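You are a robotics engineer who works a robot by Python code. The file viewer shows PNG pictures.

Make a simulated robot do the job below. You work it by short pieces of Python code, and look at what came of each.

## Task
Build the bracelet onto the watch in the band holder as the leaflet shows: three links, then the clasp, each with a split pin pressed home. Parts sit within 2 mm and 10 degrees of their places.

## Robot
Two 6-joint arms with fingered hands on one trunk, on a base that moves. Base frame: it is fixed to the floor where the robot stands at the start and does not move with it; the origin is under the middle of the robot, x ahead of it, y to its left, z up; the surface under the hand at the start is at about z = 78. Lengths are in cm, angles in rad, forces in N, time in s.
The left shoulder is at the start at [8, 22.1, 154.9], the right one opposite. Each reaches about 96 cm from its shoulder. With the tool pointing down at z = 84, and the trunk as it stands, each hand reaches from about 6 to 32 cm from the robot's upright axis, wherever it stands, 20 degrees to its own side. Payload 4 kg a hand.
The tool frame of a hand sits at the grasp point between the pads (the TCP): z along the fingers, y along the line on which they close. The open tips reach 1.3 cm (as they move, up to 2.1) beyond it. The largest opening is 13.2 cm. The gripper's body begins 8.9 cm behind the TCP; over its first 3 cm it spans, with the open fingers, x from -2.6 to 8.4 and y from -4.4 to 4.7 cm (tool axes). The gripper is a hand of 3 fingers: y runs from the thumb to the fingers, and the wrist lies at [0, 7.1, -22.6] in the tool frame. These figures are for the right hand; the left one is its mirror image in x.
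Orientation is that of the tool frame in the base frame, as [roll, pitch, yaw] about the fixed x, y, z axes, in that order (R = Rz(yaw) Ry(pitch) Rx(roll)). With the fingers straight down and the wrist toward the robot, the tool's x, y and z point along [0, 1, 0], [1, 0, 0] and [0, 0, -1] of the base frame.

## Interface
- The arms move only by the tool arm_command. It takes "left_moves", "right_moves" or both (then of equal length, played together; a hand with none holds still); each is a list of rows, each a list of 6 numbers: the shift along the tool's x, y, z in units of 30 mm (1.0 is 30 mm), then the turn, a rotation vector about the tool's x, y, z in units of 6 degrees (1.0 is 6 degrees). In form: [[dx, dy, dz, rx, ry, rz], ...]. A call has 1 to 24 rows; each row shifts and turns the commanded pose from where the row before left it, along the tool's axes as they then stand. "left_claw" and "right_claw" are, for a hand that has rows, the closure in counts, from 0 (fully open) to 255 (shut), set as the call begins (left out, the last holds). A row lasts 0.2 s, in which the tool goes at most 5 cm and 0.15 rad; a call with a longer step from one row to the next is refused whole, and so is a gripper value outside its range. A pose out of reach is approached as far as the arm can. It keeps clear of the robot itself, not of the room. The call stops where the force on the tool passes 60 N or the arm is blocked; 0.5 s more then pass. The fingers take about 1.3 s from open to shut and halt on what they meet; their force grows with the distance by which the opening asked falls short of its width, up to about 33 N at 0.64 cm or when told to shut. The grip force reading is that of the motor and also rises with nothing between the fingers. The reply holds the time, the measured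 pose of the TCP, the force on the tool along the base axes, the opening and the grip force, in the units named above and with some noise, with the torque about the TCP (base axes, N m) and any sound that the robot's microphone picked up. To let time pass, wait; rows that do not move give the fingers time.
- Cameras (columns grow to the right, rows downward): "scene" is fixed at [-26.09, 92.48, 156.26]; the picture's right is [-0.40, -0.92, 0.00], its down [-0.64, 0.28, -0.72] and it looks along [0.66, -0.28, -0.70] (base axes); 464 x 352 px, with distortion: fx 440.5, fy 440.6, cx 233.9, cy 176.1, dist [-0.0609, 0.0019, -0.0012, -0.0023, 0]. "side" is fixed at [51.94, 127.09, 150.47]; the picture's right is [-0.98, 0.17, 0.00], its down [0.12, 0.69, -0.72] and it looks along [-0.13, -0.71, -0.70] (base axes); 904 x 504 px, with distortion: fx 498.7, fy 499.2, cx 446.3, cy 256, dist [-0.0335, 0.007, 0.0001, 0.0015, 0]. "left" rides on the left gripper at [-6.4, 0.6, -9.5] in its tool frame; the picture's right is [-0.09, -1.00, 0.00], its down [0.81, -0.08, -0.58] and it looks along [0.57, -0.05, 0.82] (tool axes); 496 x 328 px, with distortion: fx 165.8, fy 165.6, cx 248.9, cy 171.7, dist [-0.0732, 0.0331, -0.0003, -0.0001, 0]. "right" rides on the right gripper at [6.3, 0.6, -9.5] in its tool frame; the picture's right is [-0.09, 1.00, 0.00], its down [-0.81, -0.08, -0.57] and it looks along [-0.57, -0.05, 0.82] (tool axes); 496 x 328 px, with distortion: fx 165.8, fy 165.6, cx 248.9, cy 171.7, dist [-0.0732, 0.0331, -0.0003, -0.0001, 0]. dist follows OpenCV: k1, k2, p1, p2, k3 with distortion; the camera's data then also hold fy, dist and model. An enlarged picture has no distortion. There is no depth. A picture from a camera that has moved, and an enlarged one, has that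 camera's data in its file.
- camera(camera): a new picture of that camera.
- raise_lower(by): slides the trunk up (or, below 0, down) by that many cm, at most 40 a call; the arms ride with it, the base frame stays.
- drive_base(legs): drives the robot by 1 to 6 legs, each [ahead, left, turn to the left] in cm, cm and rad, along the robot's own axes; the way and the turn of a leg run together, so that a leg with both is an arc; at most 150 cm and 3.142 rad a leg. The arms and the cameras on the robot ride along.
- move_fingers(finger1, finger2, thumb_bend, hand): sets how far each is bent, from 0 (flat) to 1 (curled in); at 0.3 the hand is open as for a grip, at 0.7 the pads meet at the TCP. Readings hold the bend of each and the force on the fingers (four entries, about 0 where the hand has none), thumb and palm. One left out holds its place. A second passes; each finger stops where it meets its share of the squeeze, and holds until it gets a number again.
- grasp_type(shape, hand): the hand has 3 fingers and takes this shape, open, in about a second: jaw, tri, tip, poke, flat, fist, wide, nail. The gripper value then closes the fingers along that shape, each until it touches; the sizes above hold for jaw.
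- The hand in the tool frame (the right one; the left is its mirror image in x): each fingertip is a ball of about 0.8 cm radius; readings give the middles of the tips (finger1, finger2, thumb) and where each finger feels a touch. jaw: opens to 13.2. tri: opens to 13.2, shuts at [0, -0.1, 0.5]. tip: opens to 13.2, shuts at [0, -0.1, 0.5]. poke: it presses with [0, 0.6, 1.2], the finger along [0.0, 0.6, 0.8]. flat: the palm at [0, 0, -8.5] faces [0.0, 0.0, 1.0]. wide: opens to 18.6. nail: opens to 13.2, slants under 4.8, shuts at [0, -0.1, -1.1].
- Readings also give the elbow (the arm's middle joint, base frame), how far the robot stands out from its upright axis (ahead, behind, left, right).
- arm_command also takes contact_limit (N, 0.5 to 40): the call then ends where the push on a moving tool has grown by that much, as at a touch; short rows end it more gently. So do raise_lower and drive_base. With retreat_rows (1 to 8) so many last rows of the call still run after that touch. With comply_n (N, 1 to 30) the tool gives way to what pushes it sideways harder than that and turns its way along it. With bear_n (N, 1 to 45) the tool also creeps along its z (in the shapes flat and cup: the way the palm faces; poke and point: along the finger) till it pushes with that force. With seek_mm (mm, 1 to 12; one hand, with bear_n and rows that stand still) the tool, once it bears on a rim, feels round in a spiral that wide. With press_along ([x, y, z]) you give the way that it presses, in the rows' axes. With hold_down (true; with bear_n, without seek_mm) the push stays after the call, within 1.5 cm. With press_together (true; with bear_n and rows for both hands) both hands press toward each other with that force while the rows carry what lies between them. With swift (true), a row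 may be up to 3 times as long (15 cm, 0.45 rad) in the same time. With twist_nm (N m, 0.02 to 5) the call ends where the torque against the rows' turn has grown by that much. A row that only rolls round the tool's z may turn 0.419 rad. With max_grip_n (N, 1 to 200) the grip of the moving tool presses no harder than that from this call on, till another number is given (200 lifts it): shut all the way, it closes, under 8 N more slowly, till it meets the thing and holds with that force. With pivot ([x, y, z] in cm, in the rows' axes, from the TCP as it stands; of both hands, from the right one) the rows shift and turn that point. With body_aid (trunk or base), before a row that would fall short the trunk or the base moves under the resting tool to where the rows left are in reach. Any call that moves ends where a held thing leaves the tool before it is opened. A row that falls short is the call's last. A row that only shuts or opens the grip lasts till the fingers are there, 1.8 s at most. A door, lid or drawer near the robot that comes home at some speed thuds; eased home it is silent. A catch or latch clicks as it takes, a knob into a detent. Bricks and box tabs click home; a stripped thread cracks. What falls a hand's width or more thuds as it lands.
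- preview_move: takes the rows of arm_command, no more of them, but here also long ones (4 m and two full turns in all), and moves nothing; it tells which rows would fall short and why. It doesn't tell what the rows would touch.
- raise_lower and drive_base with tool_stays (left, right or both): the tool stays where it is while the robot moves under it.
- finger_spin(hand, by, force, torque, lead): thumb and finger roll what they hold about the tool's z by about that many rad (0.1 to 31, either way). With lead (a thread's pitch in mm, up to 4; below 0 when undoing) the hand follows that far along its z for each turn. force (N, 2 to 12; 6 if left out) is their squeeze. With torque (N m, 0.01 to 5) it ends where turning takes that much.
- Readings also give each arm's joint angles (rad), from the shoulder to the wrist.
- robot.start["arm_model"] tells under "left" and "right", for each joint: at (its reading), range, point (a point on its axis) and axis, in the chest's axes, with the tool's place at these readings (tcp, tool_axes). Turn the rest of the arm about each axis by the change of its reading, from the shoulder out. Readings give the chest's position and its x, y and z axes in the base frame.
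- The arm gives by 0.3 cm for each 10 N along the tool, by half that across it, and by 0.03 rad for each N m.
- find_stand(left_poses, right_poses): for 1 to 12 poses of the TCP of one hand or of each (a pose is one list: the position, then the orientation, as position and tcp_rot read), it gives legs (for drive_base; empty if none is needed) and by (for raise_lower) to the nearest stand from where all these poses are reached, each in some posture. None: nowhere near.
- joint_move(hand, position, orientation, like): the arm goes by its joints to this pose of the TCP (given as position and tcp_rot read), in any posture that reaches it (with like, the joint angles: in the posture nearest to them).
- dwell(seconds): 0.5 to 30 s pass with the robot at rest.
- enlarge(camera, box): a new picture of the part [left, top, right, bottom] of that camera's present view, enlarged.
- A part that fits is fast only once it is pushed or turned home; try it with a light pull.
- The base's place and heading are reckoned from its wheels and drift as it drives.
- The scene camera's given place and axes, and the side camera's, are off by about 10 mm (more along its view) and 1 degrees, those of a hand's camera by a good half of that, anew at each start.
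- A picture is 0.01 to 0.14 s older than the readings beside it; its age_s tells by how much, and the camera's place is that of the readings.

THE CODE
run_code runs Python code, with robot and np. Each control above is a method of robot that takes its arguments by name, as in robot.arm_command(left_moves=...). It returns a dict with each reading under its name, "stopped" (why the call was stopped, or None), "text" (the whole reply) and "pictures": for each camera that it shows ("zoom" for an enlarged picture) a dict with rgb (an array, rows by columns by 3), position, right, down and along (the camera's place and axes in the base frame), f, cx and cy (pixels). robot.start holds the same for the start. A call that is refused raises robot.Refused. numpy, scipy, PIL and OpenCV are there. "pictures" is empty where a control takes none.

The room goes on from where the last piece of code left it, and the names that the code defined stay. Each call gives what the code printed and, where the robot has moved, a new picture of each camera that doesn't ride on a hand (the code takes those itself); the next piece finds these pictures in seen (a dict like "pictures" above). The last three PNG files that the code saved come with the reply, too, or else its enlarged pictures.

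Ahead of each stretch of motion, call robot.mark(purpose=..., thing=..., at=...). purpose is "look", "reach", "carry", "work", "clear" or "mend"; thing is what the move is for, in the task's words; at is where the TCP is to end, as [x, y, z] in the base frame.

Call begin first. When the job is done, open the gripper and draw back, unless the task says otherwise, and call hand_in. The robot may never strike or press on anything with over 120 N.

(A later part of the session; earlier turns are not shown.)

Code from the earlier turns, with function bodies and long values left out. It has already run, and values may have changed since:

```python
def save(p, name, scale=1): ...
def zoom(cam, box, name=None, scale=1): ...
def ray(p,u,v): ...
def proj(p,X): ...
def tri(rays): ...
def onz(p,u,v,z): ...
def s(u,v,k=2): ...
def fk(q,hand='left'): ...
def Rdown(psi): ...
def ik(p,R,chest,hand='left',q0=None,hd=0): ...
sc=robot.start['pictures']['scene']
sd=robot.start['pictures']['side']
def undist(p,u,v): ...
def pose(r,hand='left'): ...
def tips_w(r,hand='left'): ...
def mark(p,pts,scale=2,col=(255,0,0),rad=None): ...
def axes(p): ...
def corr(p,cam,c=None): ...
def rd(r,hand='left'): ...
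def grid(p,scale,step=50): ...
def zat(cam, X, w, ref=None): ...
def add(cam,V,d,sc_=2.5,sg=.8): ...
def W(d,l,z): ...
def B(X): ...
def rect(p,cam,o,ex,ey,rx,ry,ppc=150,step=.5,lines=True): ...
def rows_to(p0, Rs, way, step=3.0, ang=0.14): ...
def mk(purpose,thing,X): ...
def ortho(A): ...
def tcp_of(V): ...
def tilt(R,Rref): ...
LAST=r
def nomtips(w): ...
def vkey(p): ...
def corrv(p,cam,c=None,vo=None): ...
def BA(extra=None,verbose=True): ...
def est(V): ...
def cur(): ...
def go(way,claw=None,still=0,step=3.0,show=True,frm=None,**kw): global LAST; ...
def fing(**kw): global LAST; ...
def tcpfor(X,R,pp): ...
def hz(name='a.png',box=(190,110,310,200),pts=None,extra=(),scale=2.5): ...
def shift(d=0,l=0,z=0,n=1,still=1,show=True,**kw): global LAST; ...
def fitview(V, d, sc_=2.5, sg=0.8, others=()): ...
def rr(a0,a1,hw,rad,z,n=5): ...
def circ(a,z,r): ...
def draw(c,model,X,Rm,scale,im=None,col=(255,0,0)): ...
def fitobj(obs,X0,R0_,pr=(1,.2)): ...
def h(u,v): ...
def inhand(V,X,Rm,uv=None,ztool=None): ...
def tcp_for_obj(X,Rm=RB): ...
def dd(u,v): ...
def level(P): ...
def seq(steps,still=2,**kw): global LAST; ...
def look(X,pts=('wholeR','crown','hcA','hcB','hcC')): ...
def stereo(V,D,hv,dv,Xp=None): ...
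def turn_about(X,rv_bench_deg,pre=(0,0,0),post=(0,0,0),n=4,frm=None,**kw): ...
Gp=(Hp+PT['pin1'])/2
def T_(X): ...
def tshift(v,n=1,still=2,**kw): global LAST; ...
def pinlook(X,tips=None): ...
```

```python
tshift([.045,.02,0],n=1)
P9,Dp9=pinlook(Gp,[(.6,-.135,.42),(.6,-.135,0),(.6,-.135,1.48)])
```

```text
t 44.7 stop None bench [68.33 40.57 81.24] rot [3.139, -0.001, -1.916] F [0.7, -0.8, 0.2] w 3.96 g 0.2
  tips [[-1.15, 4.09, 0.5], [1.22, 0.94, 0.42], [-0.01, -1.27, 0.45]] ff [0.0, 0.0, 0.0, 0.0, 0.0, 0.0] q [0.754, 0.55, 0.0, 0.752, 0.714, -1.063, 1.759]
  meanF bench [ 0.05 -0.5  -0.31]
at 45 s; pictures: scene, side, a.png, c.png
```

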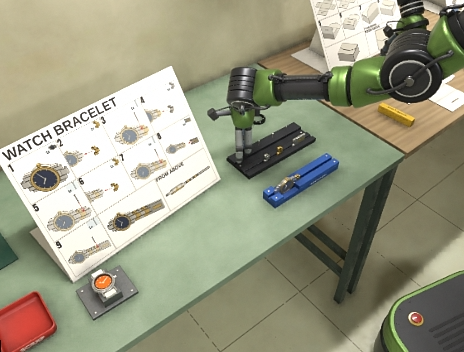

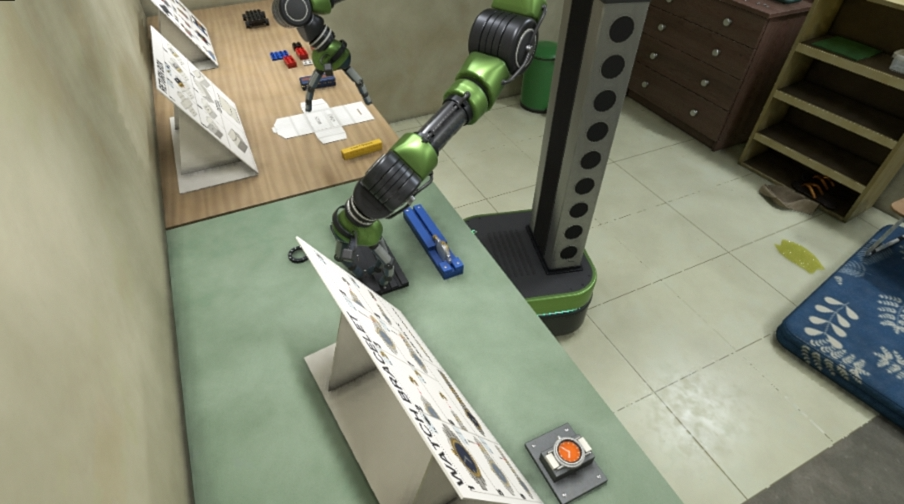

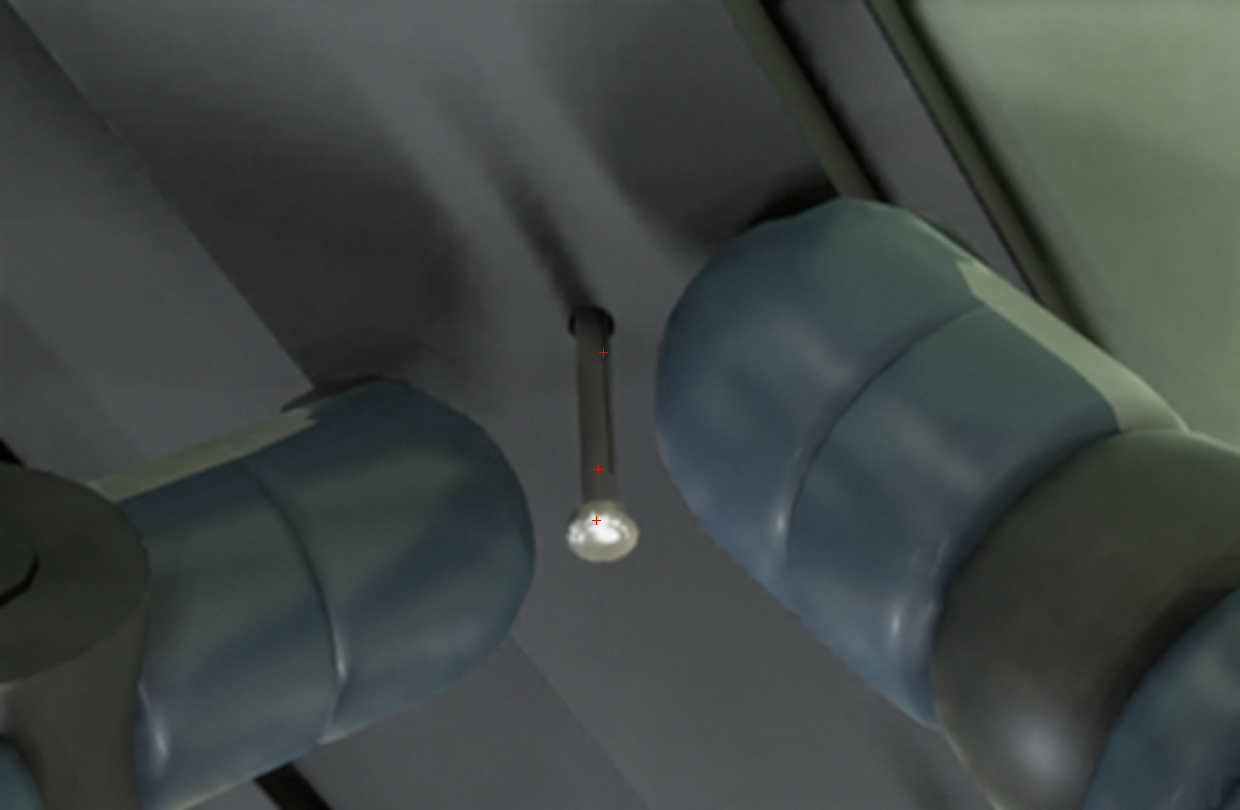

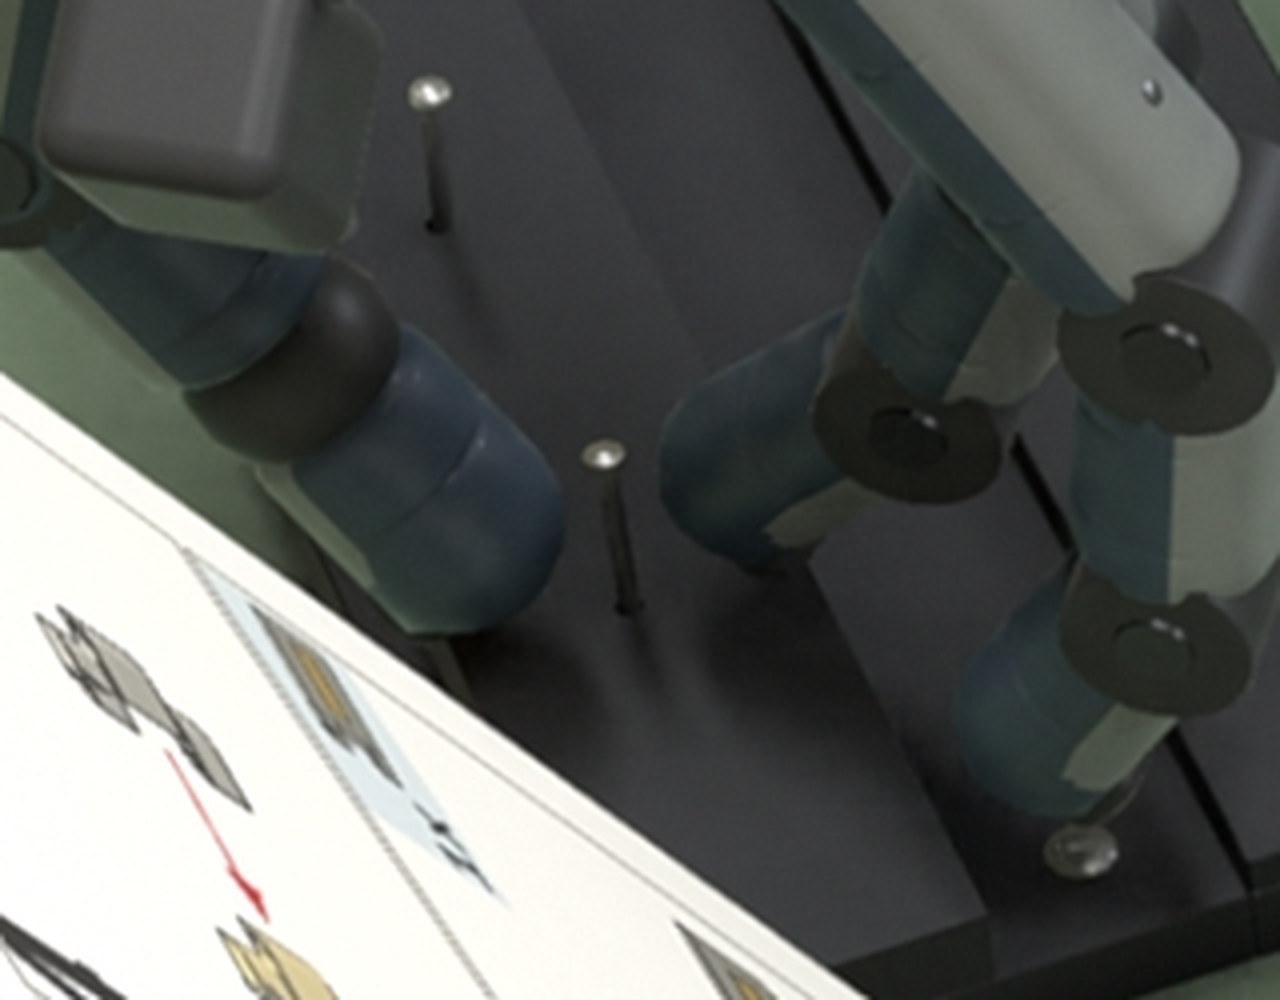

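```python
fing(finger2=.717,thumb_bend=.705)
P10,Dp10=pinlook(Gp,[(.6,-.135,.42),(.6,-.135,0)])
r=robot.dwell(seconds=.5); LAST=r; rd(r); print(r['left_bend'],r.get('left_touch'))
P11=zoom('left',(205,140,288,195)); save(P11,'b.png',2.5)
```

```text
t 45.6 stop None bench [68.31 40.56 81.26] rot [3.139, -0.001, -1.916] F [0.3, 0.1, -0.4] w 3.68 g 0.0
  tips [[-1.15, 4.09, 0.5], [1.2, 0.71, 0.39], [0.02, -0.87, 0.43]] ff [0.0, 0.1, 0.0, 0.0, 0.0, 0.0] q [0.754, 0.55, 0.0, 0.754, 0.714, -1.065, 1.759]
  bend [0.5, 0.71, 0.7] []
t 46.1 stop None bench [68.32 40.57 81.26] rot [3.139, -0.001, -1.916] F [0.3, 1.0, -0.7] w 3.68 g 0.2
  tips [[-1.15, 4.09, 0.5], [1.2, 0.71, 0.39], [0.02, -0.87, 0.43]] ff [0.0, 0.1, 0.0, 0.0, 0.0, 0.0] q [0.754, 0.55, 0.0, 0.754, 0.714, -1.065, 1.759]
[0.5, 0.71, 0.7] None
at 46 s; pictures: scene, side, a.png, c.png, b.png
```

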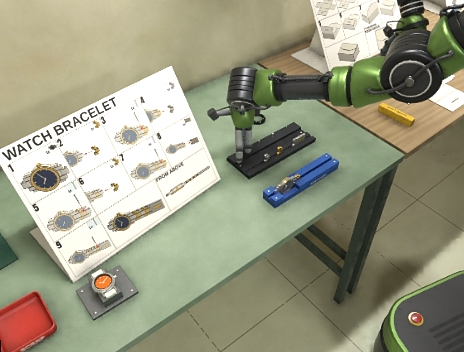

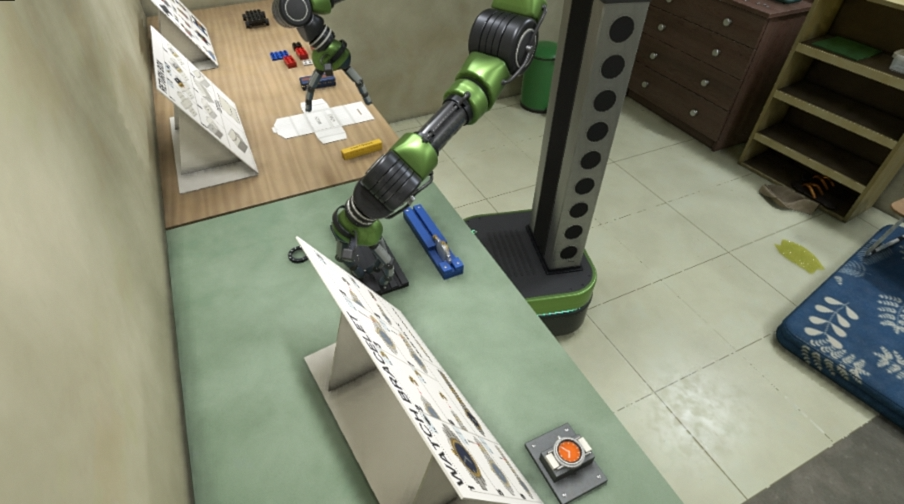

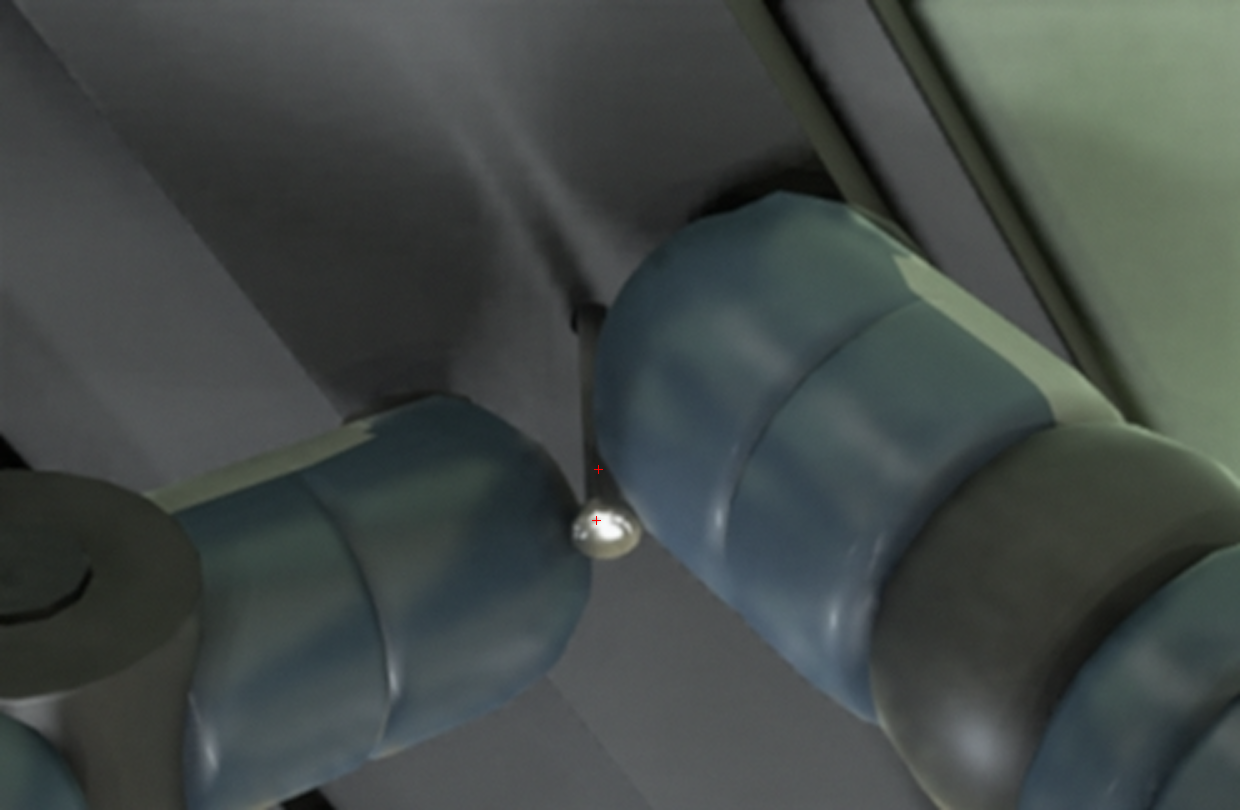

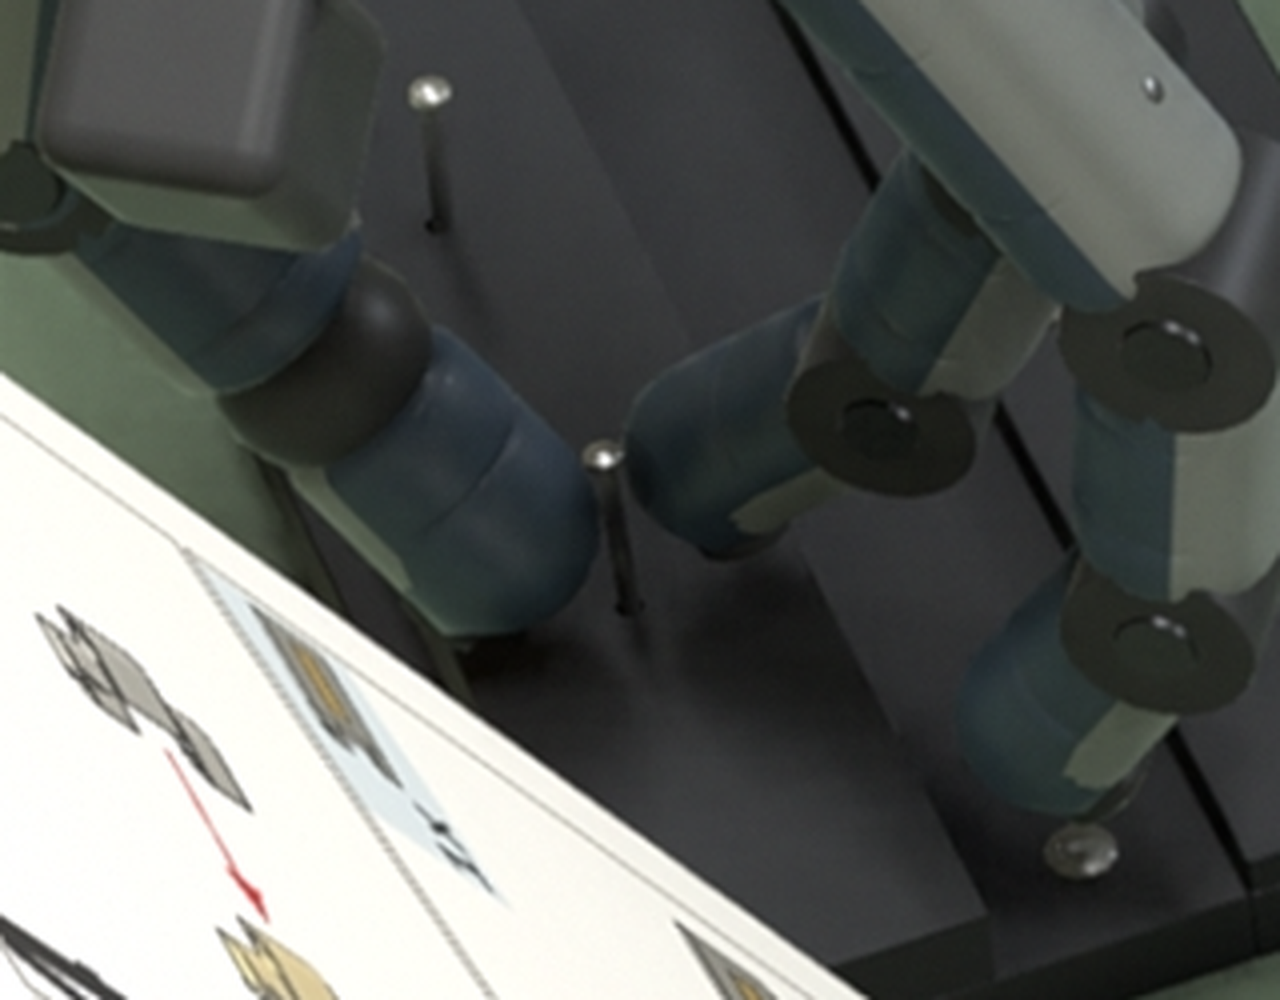

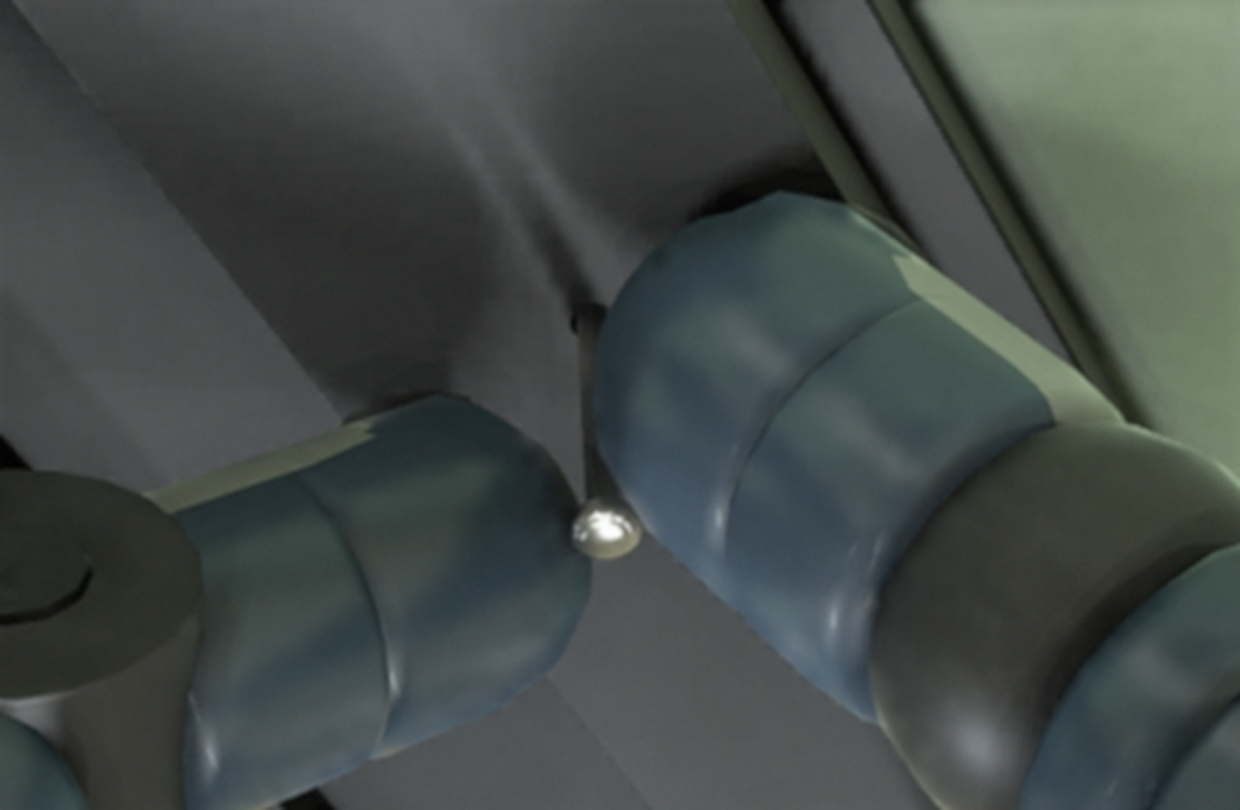

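```python
fing(finger2=.725,thumb_bend=.713)
P12,Dp12=pinlook(Gp,[(.6,-.135,.42),(.6,-.135,0)])
```

```text
t 47.1 stop None bench [68.32 40.57 81.25] rot [3.139, -0.001, -1.916] F [0.2, 1.2, 0.2] w 3.51 g 1.7
  tips [[-1.15, 4.09, 0.5], [1.17, 0.45, 0.39], [0.0, -0.82, 0.38]] ff [0.0, 1.6, 0.0, 0.0, 1.6, 0.0] q [0.754, 0.55, 0.0, 0.752, 0.714, -1.063, 1.759]
  bend [0.5, 0.72, 0.7] [('left_touch', [None, [0.83, -0.09, 0.01], [0.64, -0.25, 0.21]])]
at 47 s; pictures: scene, side, a.png, c.png
```

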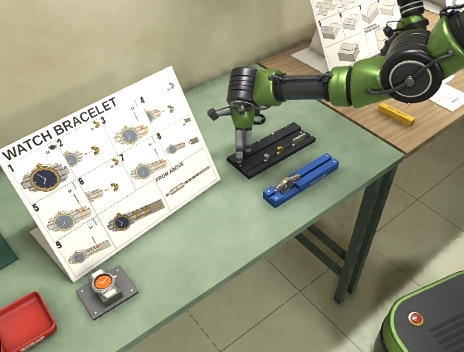

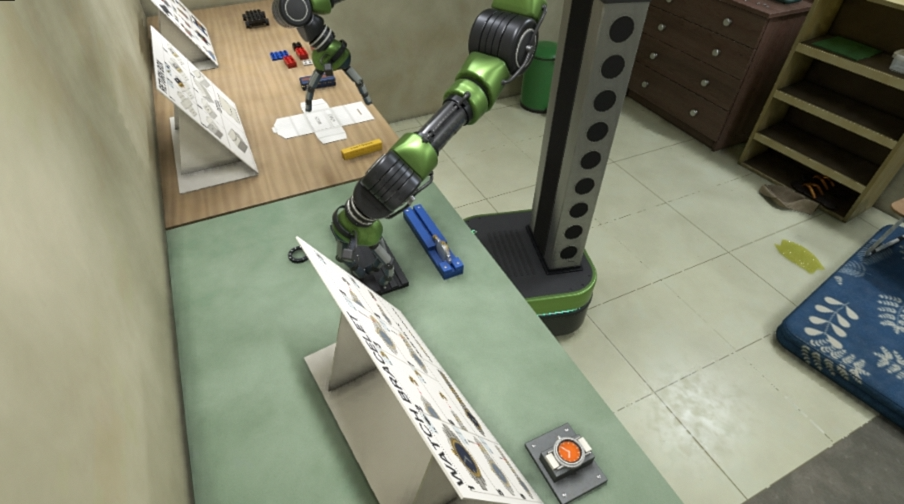

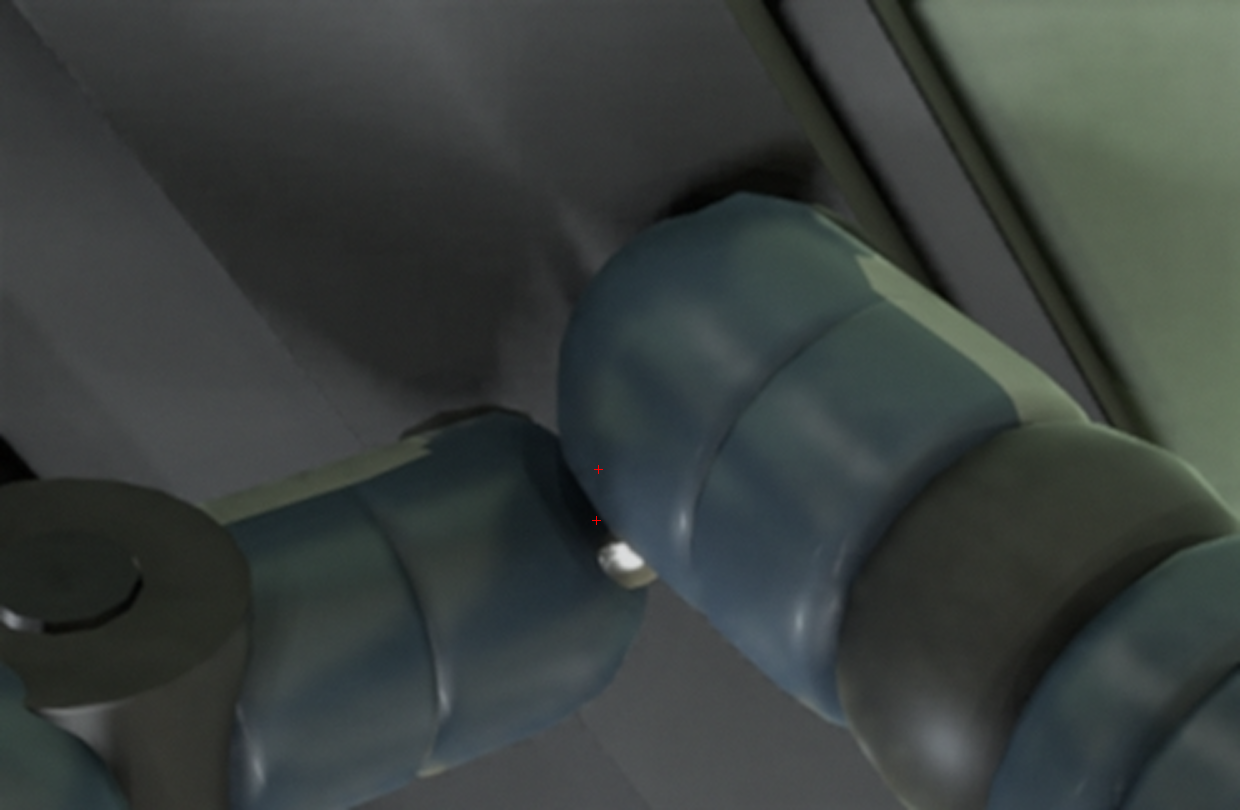

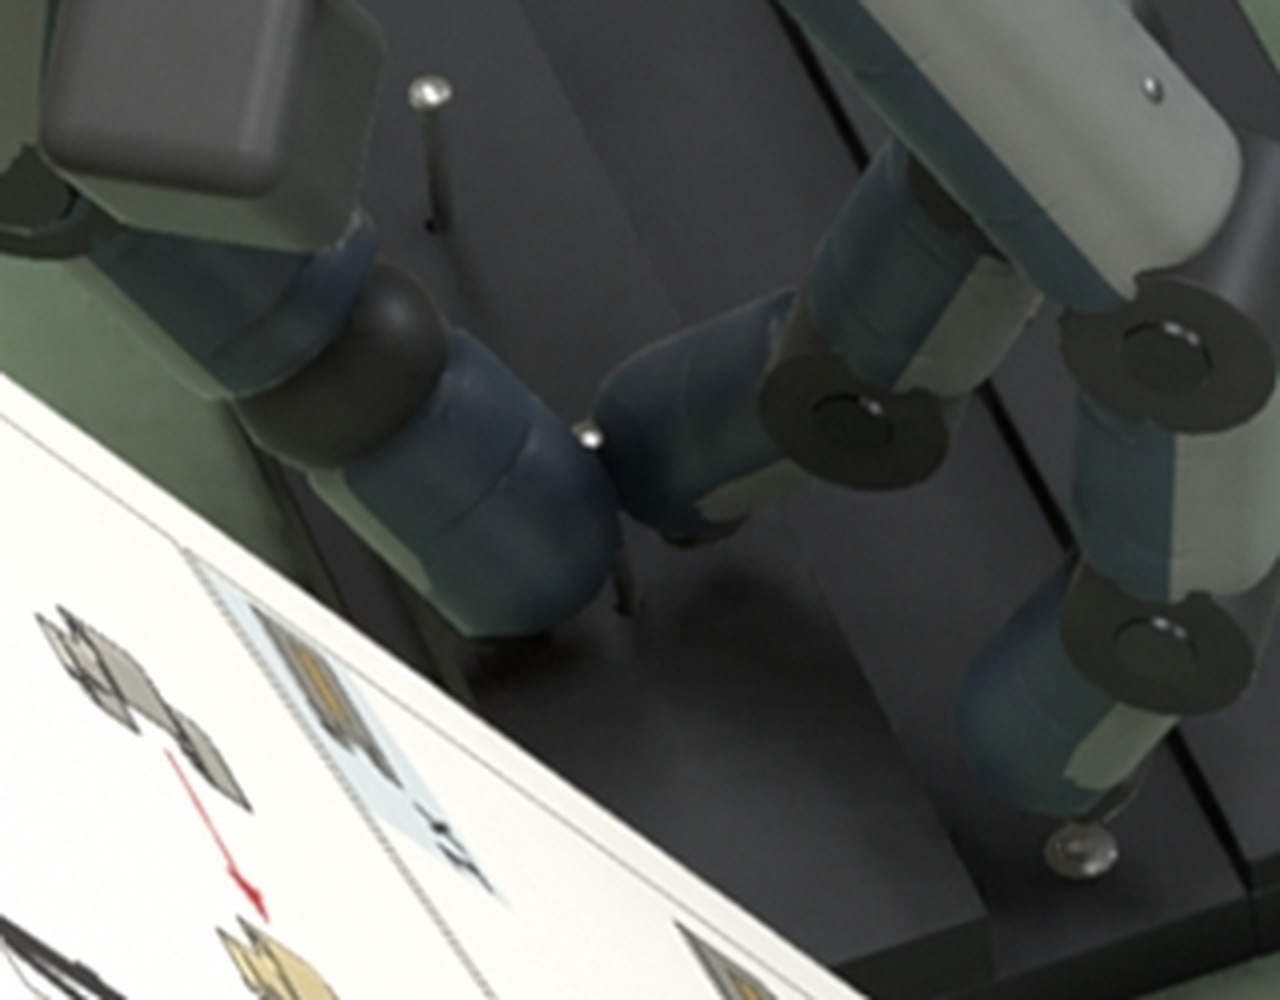

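```python
for i in range(2):
    r=robot.dwell(seconds=1); LAST=r; rd(r); print(r.get('left_touch'))
P13,Dp13=pinlook(Gp,[(.6,-.135,.42),(.6,-.135,0)])
Sx=zat('scene',Gp,77,sc); save(Sx,'b.png',2.5)
```

```text
t 48.1 stop None bench [68.31 40.56 81.25] rot [3.139, -0.001, -1.916] F [0.0, 0.3, -0.8] w 3.45 g 1.7
  tips [[-1.15, 4.09, 0.5], [1.17, 0.45, 0.39], [-0.01, -0.68, 0.18]] ff [0.0, 1.5, 0.0, 0.1, 1.4, 0.0] q [0.754, 0.55, 0.0, 0.754, 0.714, -1.065, 1.759]
[None, [0.72, -0.1, 0.18], [0.7, -0.24, 0.24]]
t 49.1 stop None bench [68.32 40.57 81.26] rot [3.139, -0.001, -1.916] F [0.4, 0.1, -0.7] w 3.45 g 0.9
  tips [[-1.15, 4.09, 0.5], [1.17, 0.45, 0.39], [-0.01, -0.68, 0.18]] ff [0.0, 1.5, 0.1, 0.0, 1.4, 0.0] q [0.754, 0.55, 0.0, 0.754, 0.714, -1.065, 1.759]
[None, [0.87, -0.12, 0.24], [0.71, -0.33, 0.2]]
at 49 s; pictures: scene, side, a.png, c.png, b.png
```

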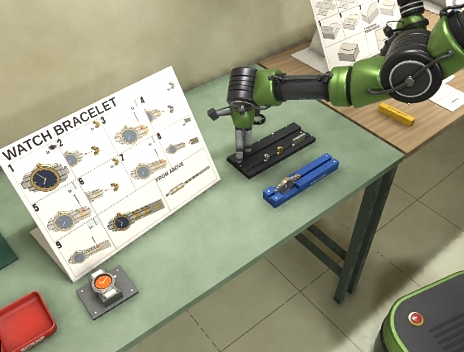

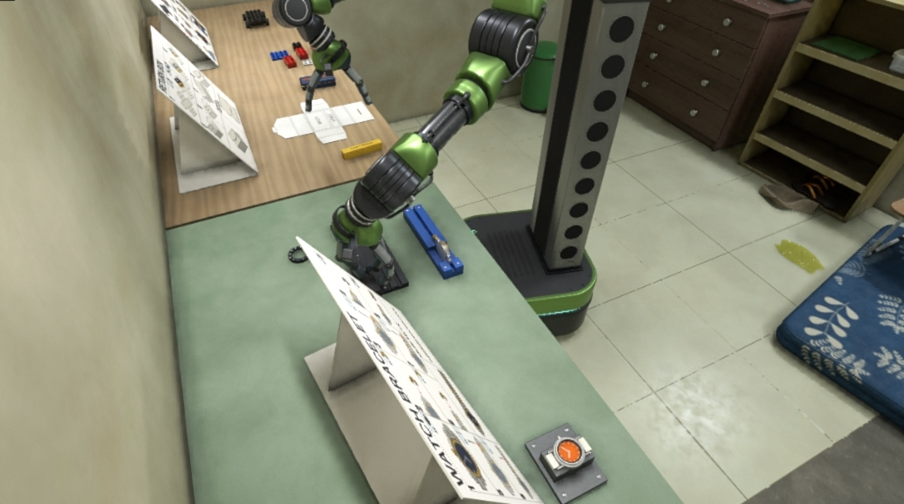

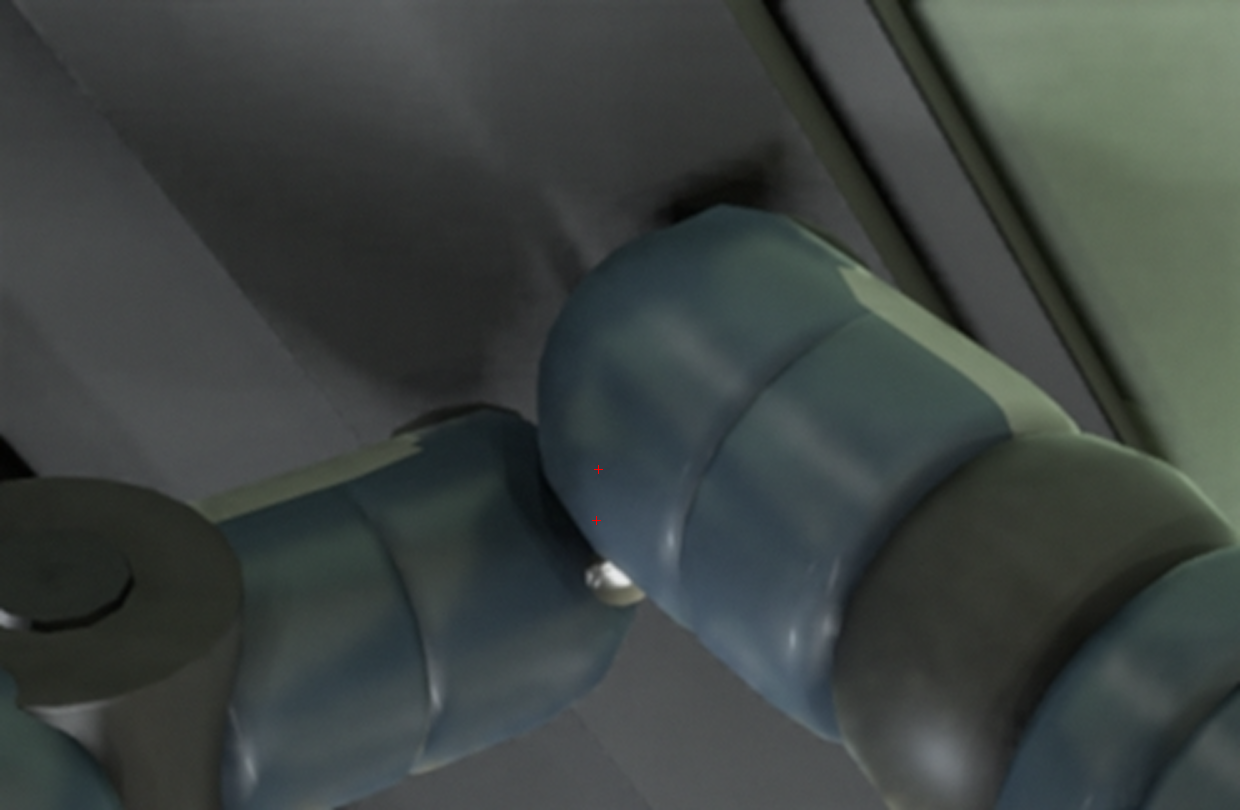

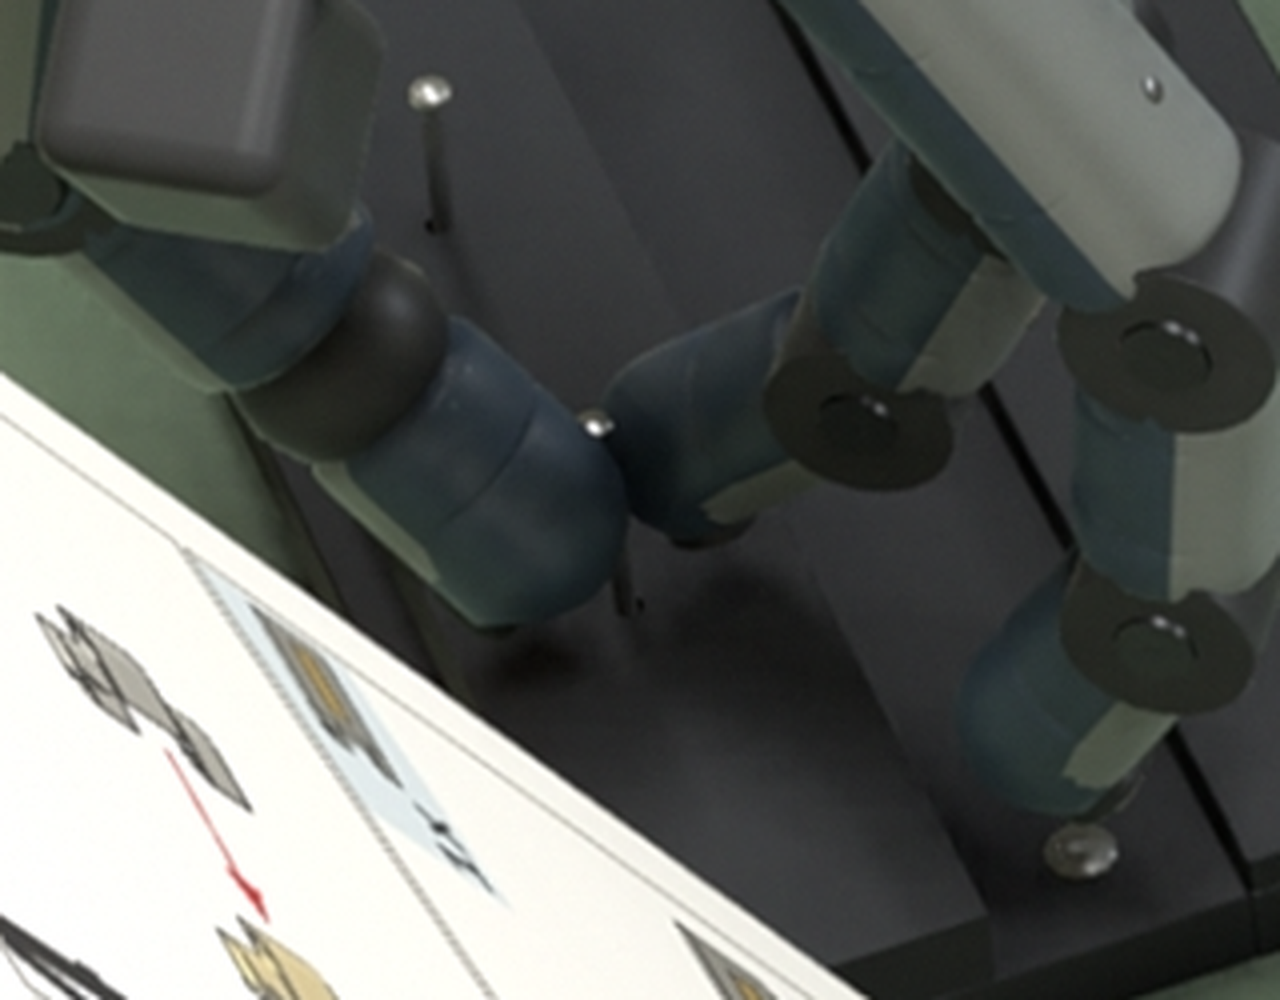

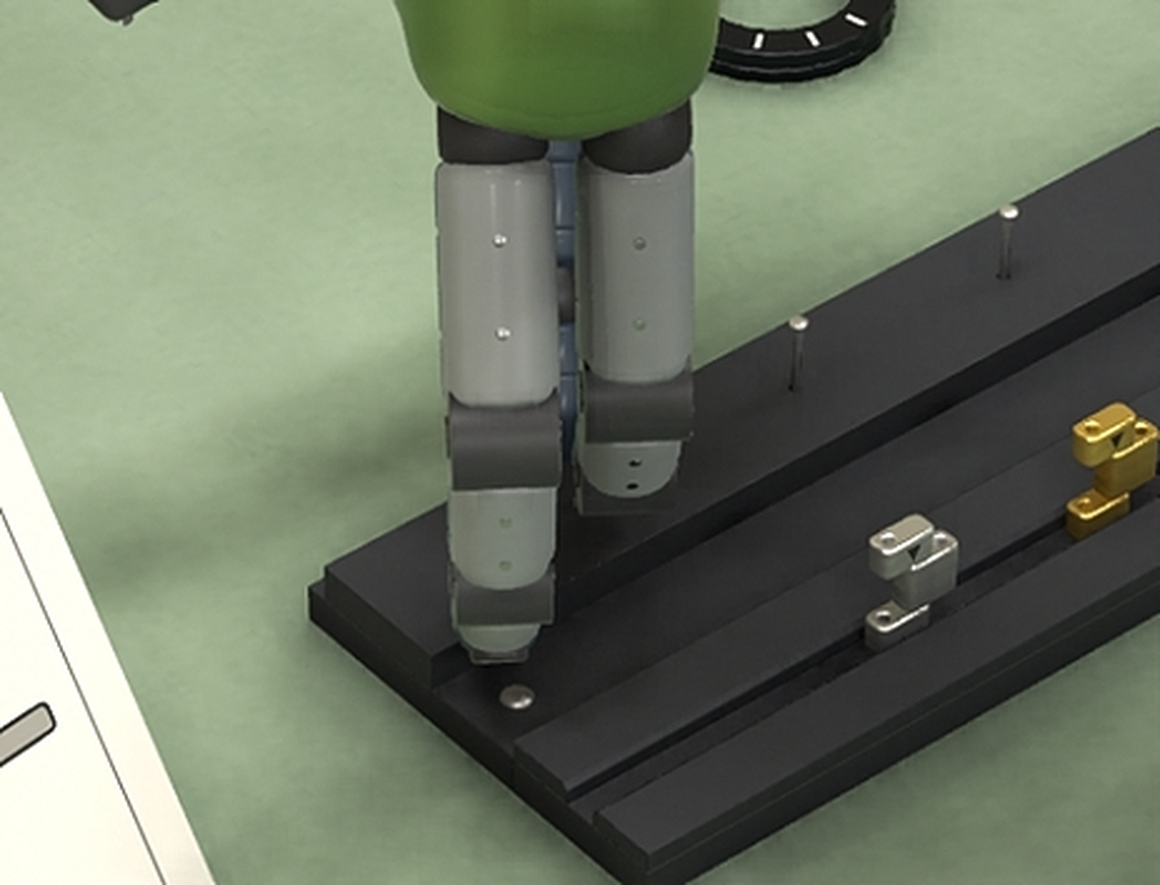

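```python
mk('carry','first pin',W(52.1,37.9,85))
LAST=robot.arm_command(left_moves=[[-.105/3,.047/3,0,0,0,0]]*3+[[0,0,-.2/3,0,0,0]]*2+[[0.]*6]*3); rd(LAST); print(LAST.get('left_touch'))
P14,Dp14=pinlook(Gp,[(.6,-.135,.42),(.6,-.135,0)])
```

```text
t 50.7 stop None bench [68.23 40.79 81.72] rot [3.139, -0.002, -1.916] F [-0.8, -0.7, 0.2] w 3.47 g 1.0
  tips [[-1.15, 4.09, 0.5], [1.17, 0.45, 0.39], [-0.01, -0.68, 0.18]] ff [0.1, 1.2, 0.0, 0.0, 1.2, 0.0] q [0.757, 0.55, 0.0, 0.764, 0.71, -1.075, 1.765]
[None, [0.86, -0.12, 0.16], [0.77, -0.31, 0.11]]
at 51 s; pictures: scene, side, a.png, c.png
```

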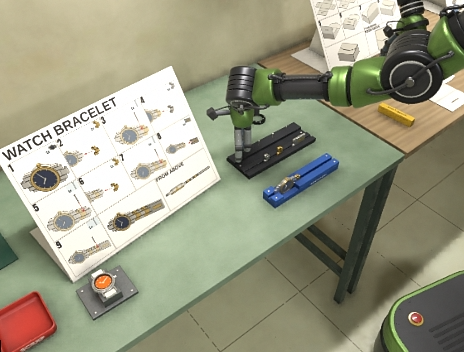

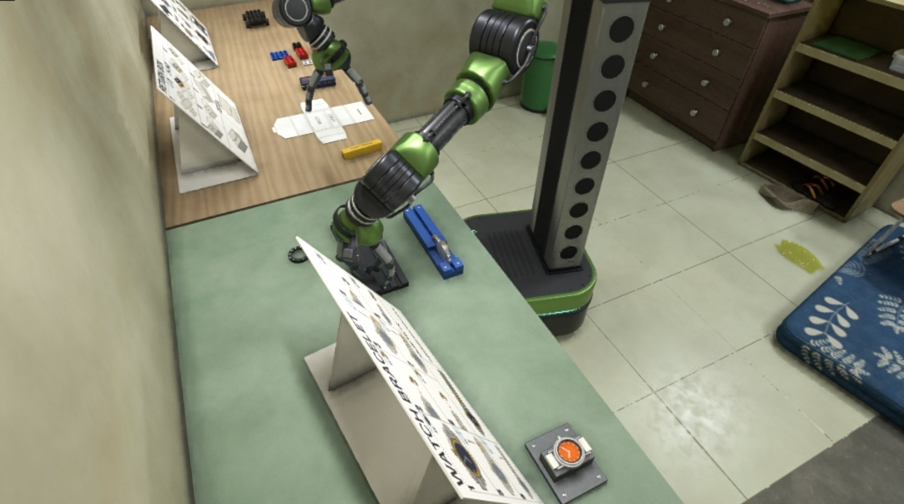

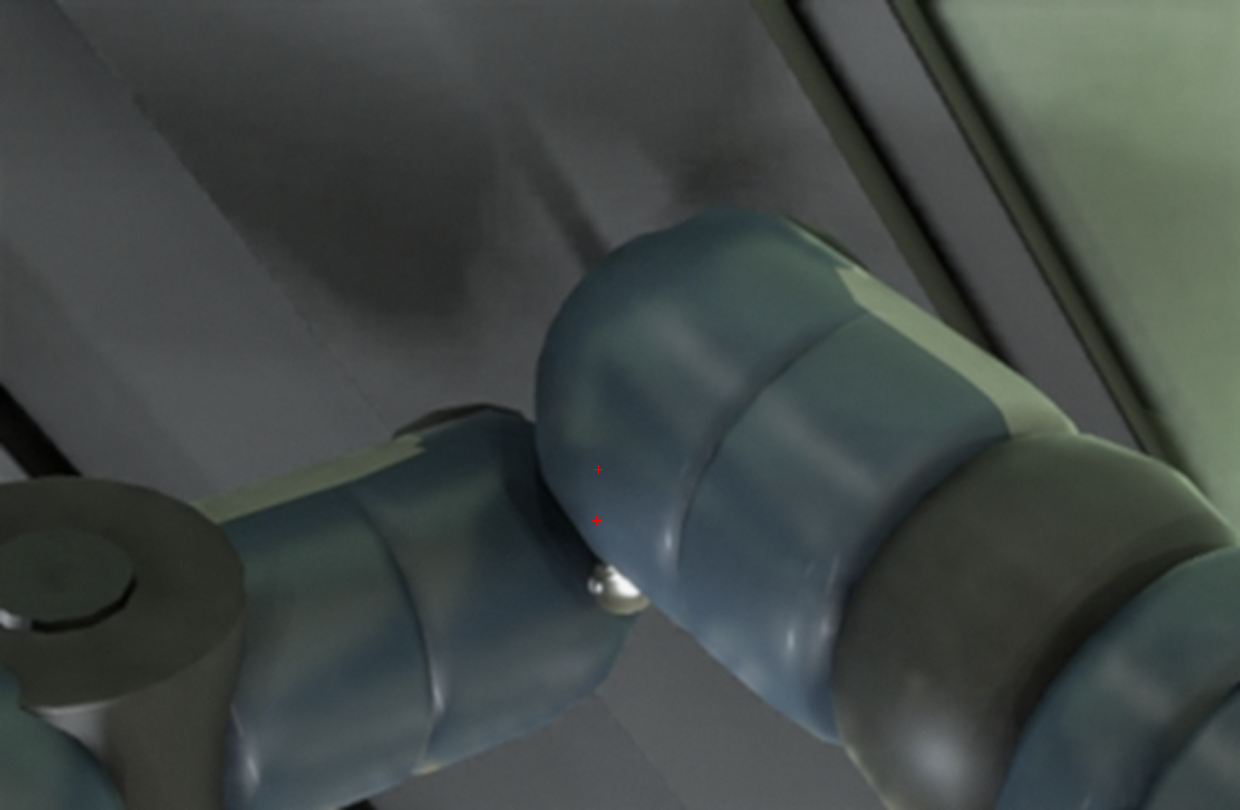

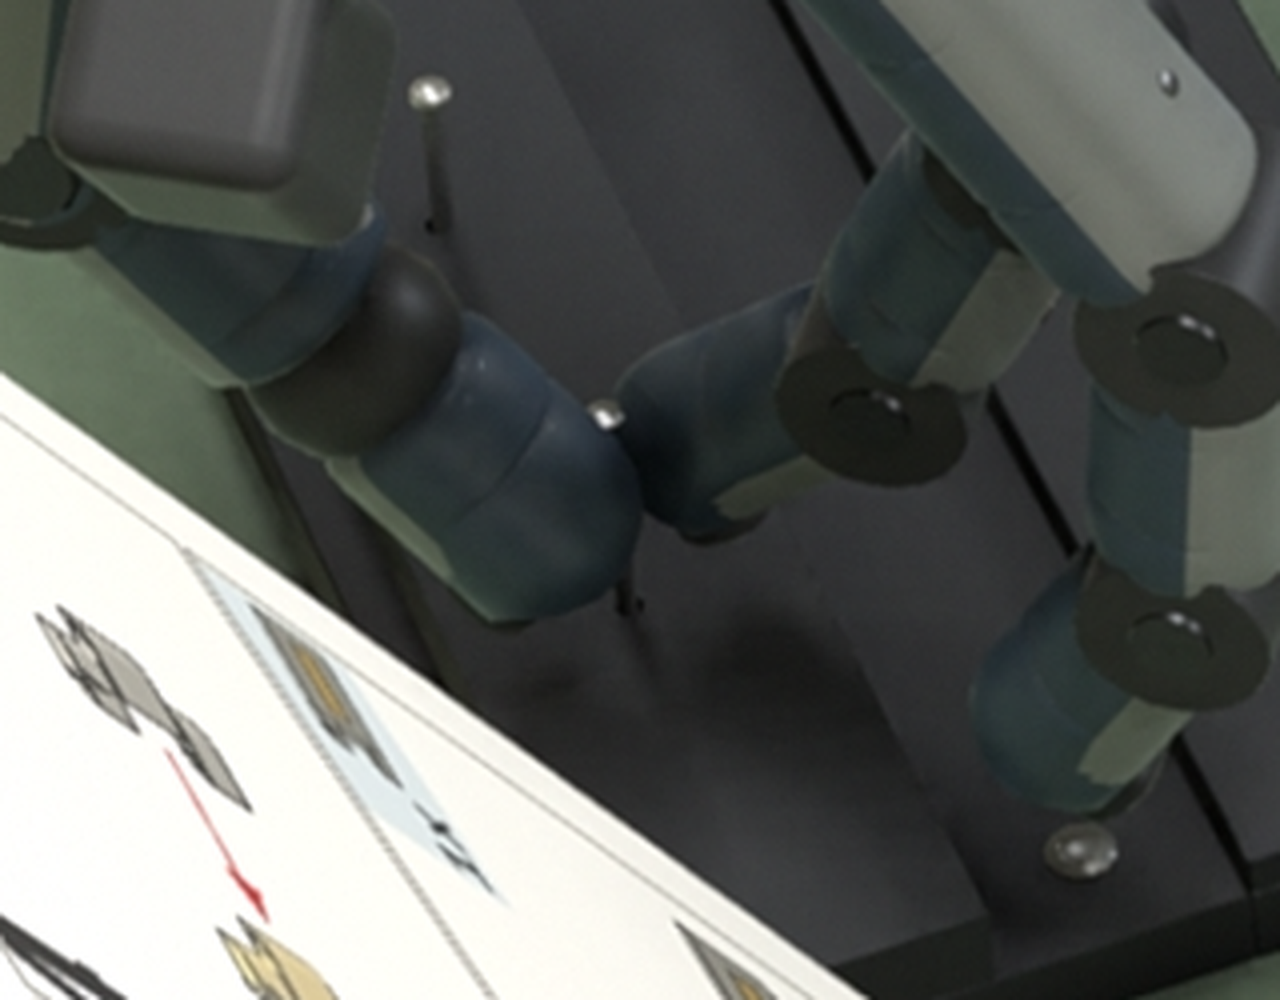

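```python
for i in range(2):
    r=robot.dwell(seconds=1.5); LAST=r; print(r['left_finger forces'],r.get('left_touch'))
P15=zoom('left',(205,140,288,195))
a=P14['rgb'][190:270,210:290]; b=P15['rgb'][190:270,210:290]
save(np.hstack([a,b]),'a.png',7)
```

```text
[0.0, 1.1, 0.0, 0.0, 1.2, 0.0] [None, [0.88, -0.22, 0.32], [0.62, -0.28, 0.08]]
[0.1, 1.1, 0.1, 0.0, 1.2, 0.0] [None, [0.91, -0.24, 0.18], [0.72, -0.32, 0.06]]
at 54 s; pictures: scene, side, a.png
```

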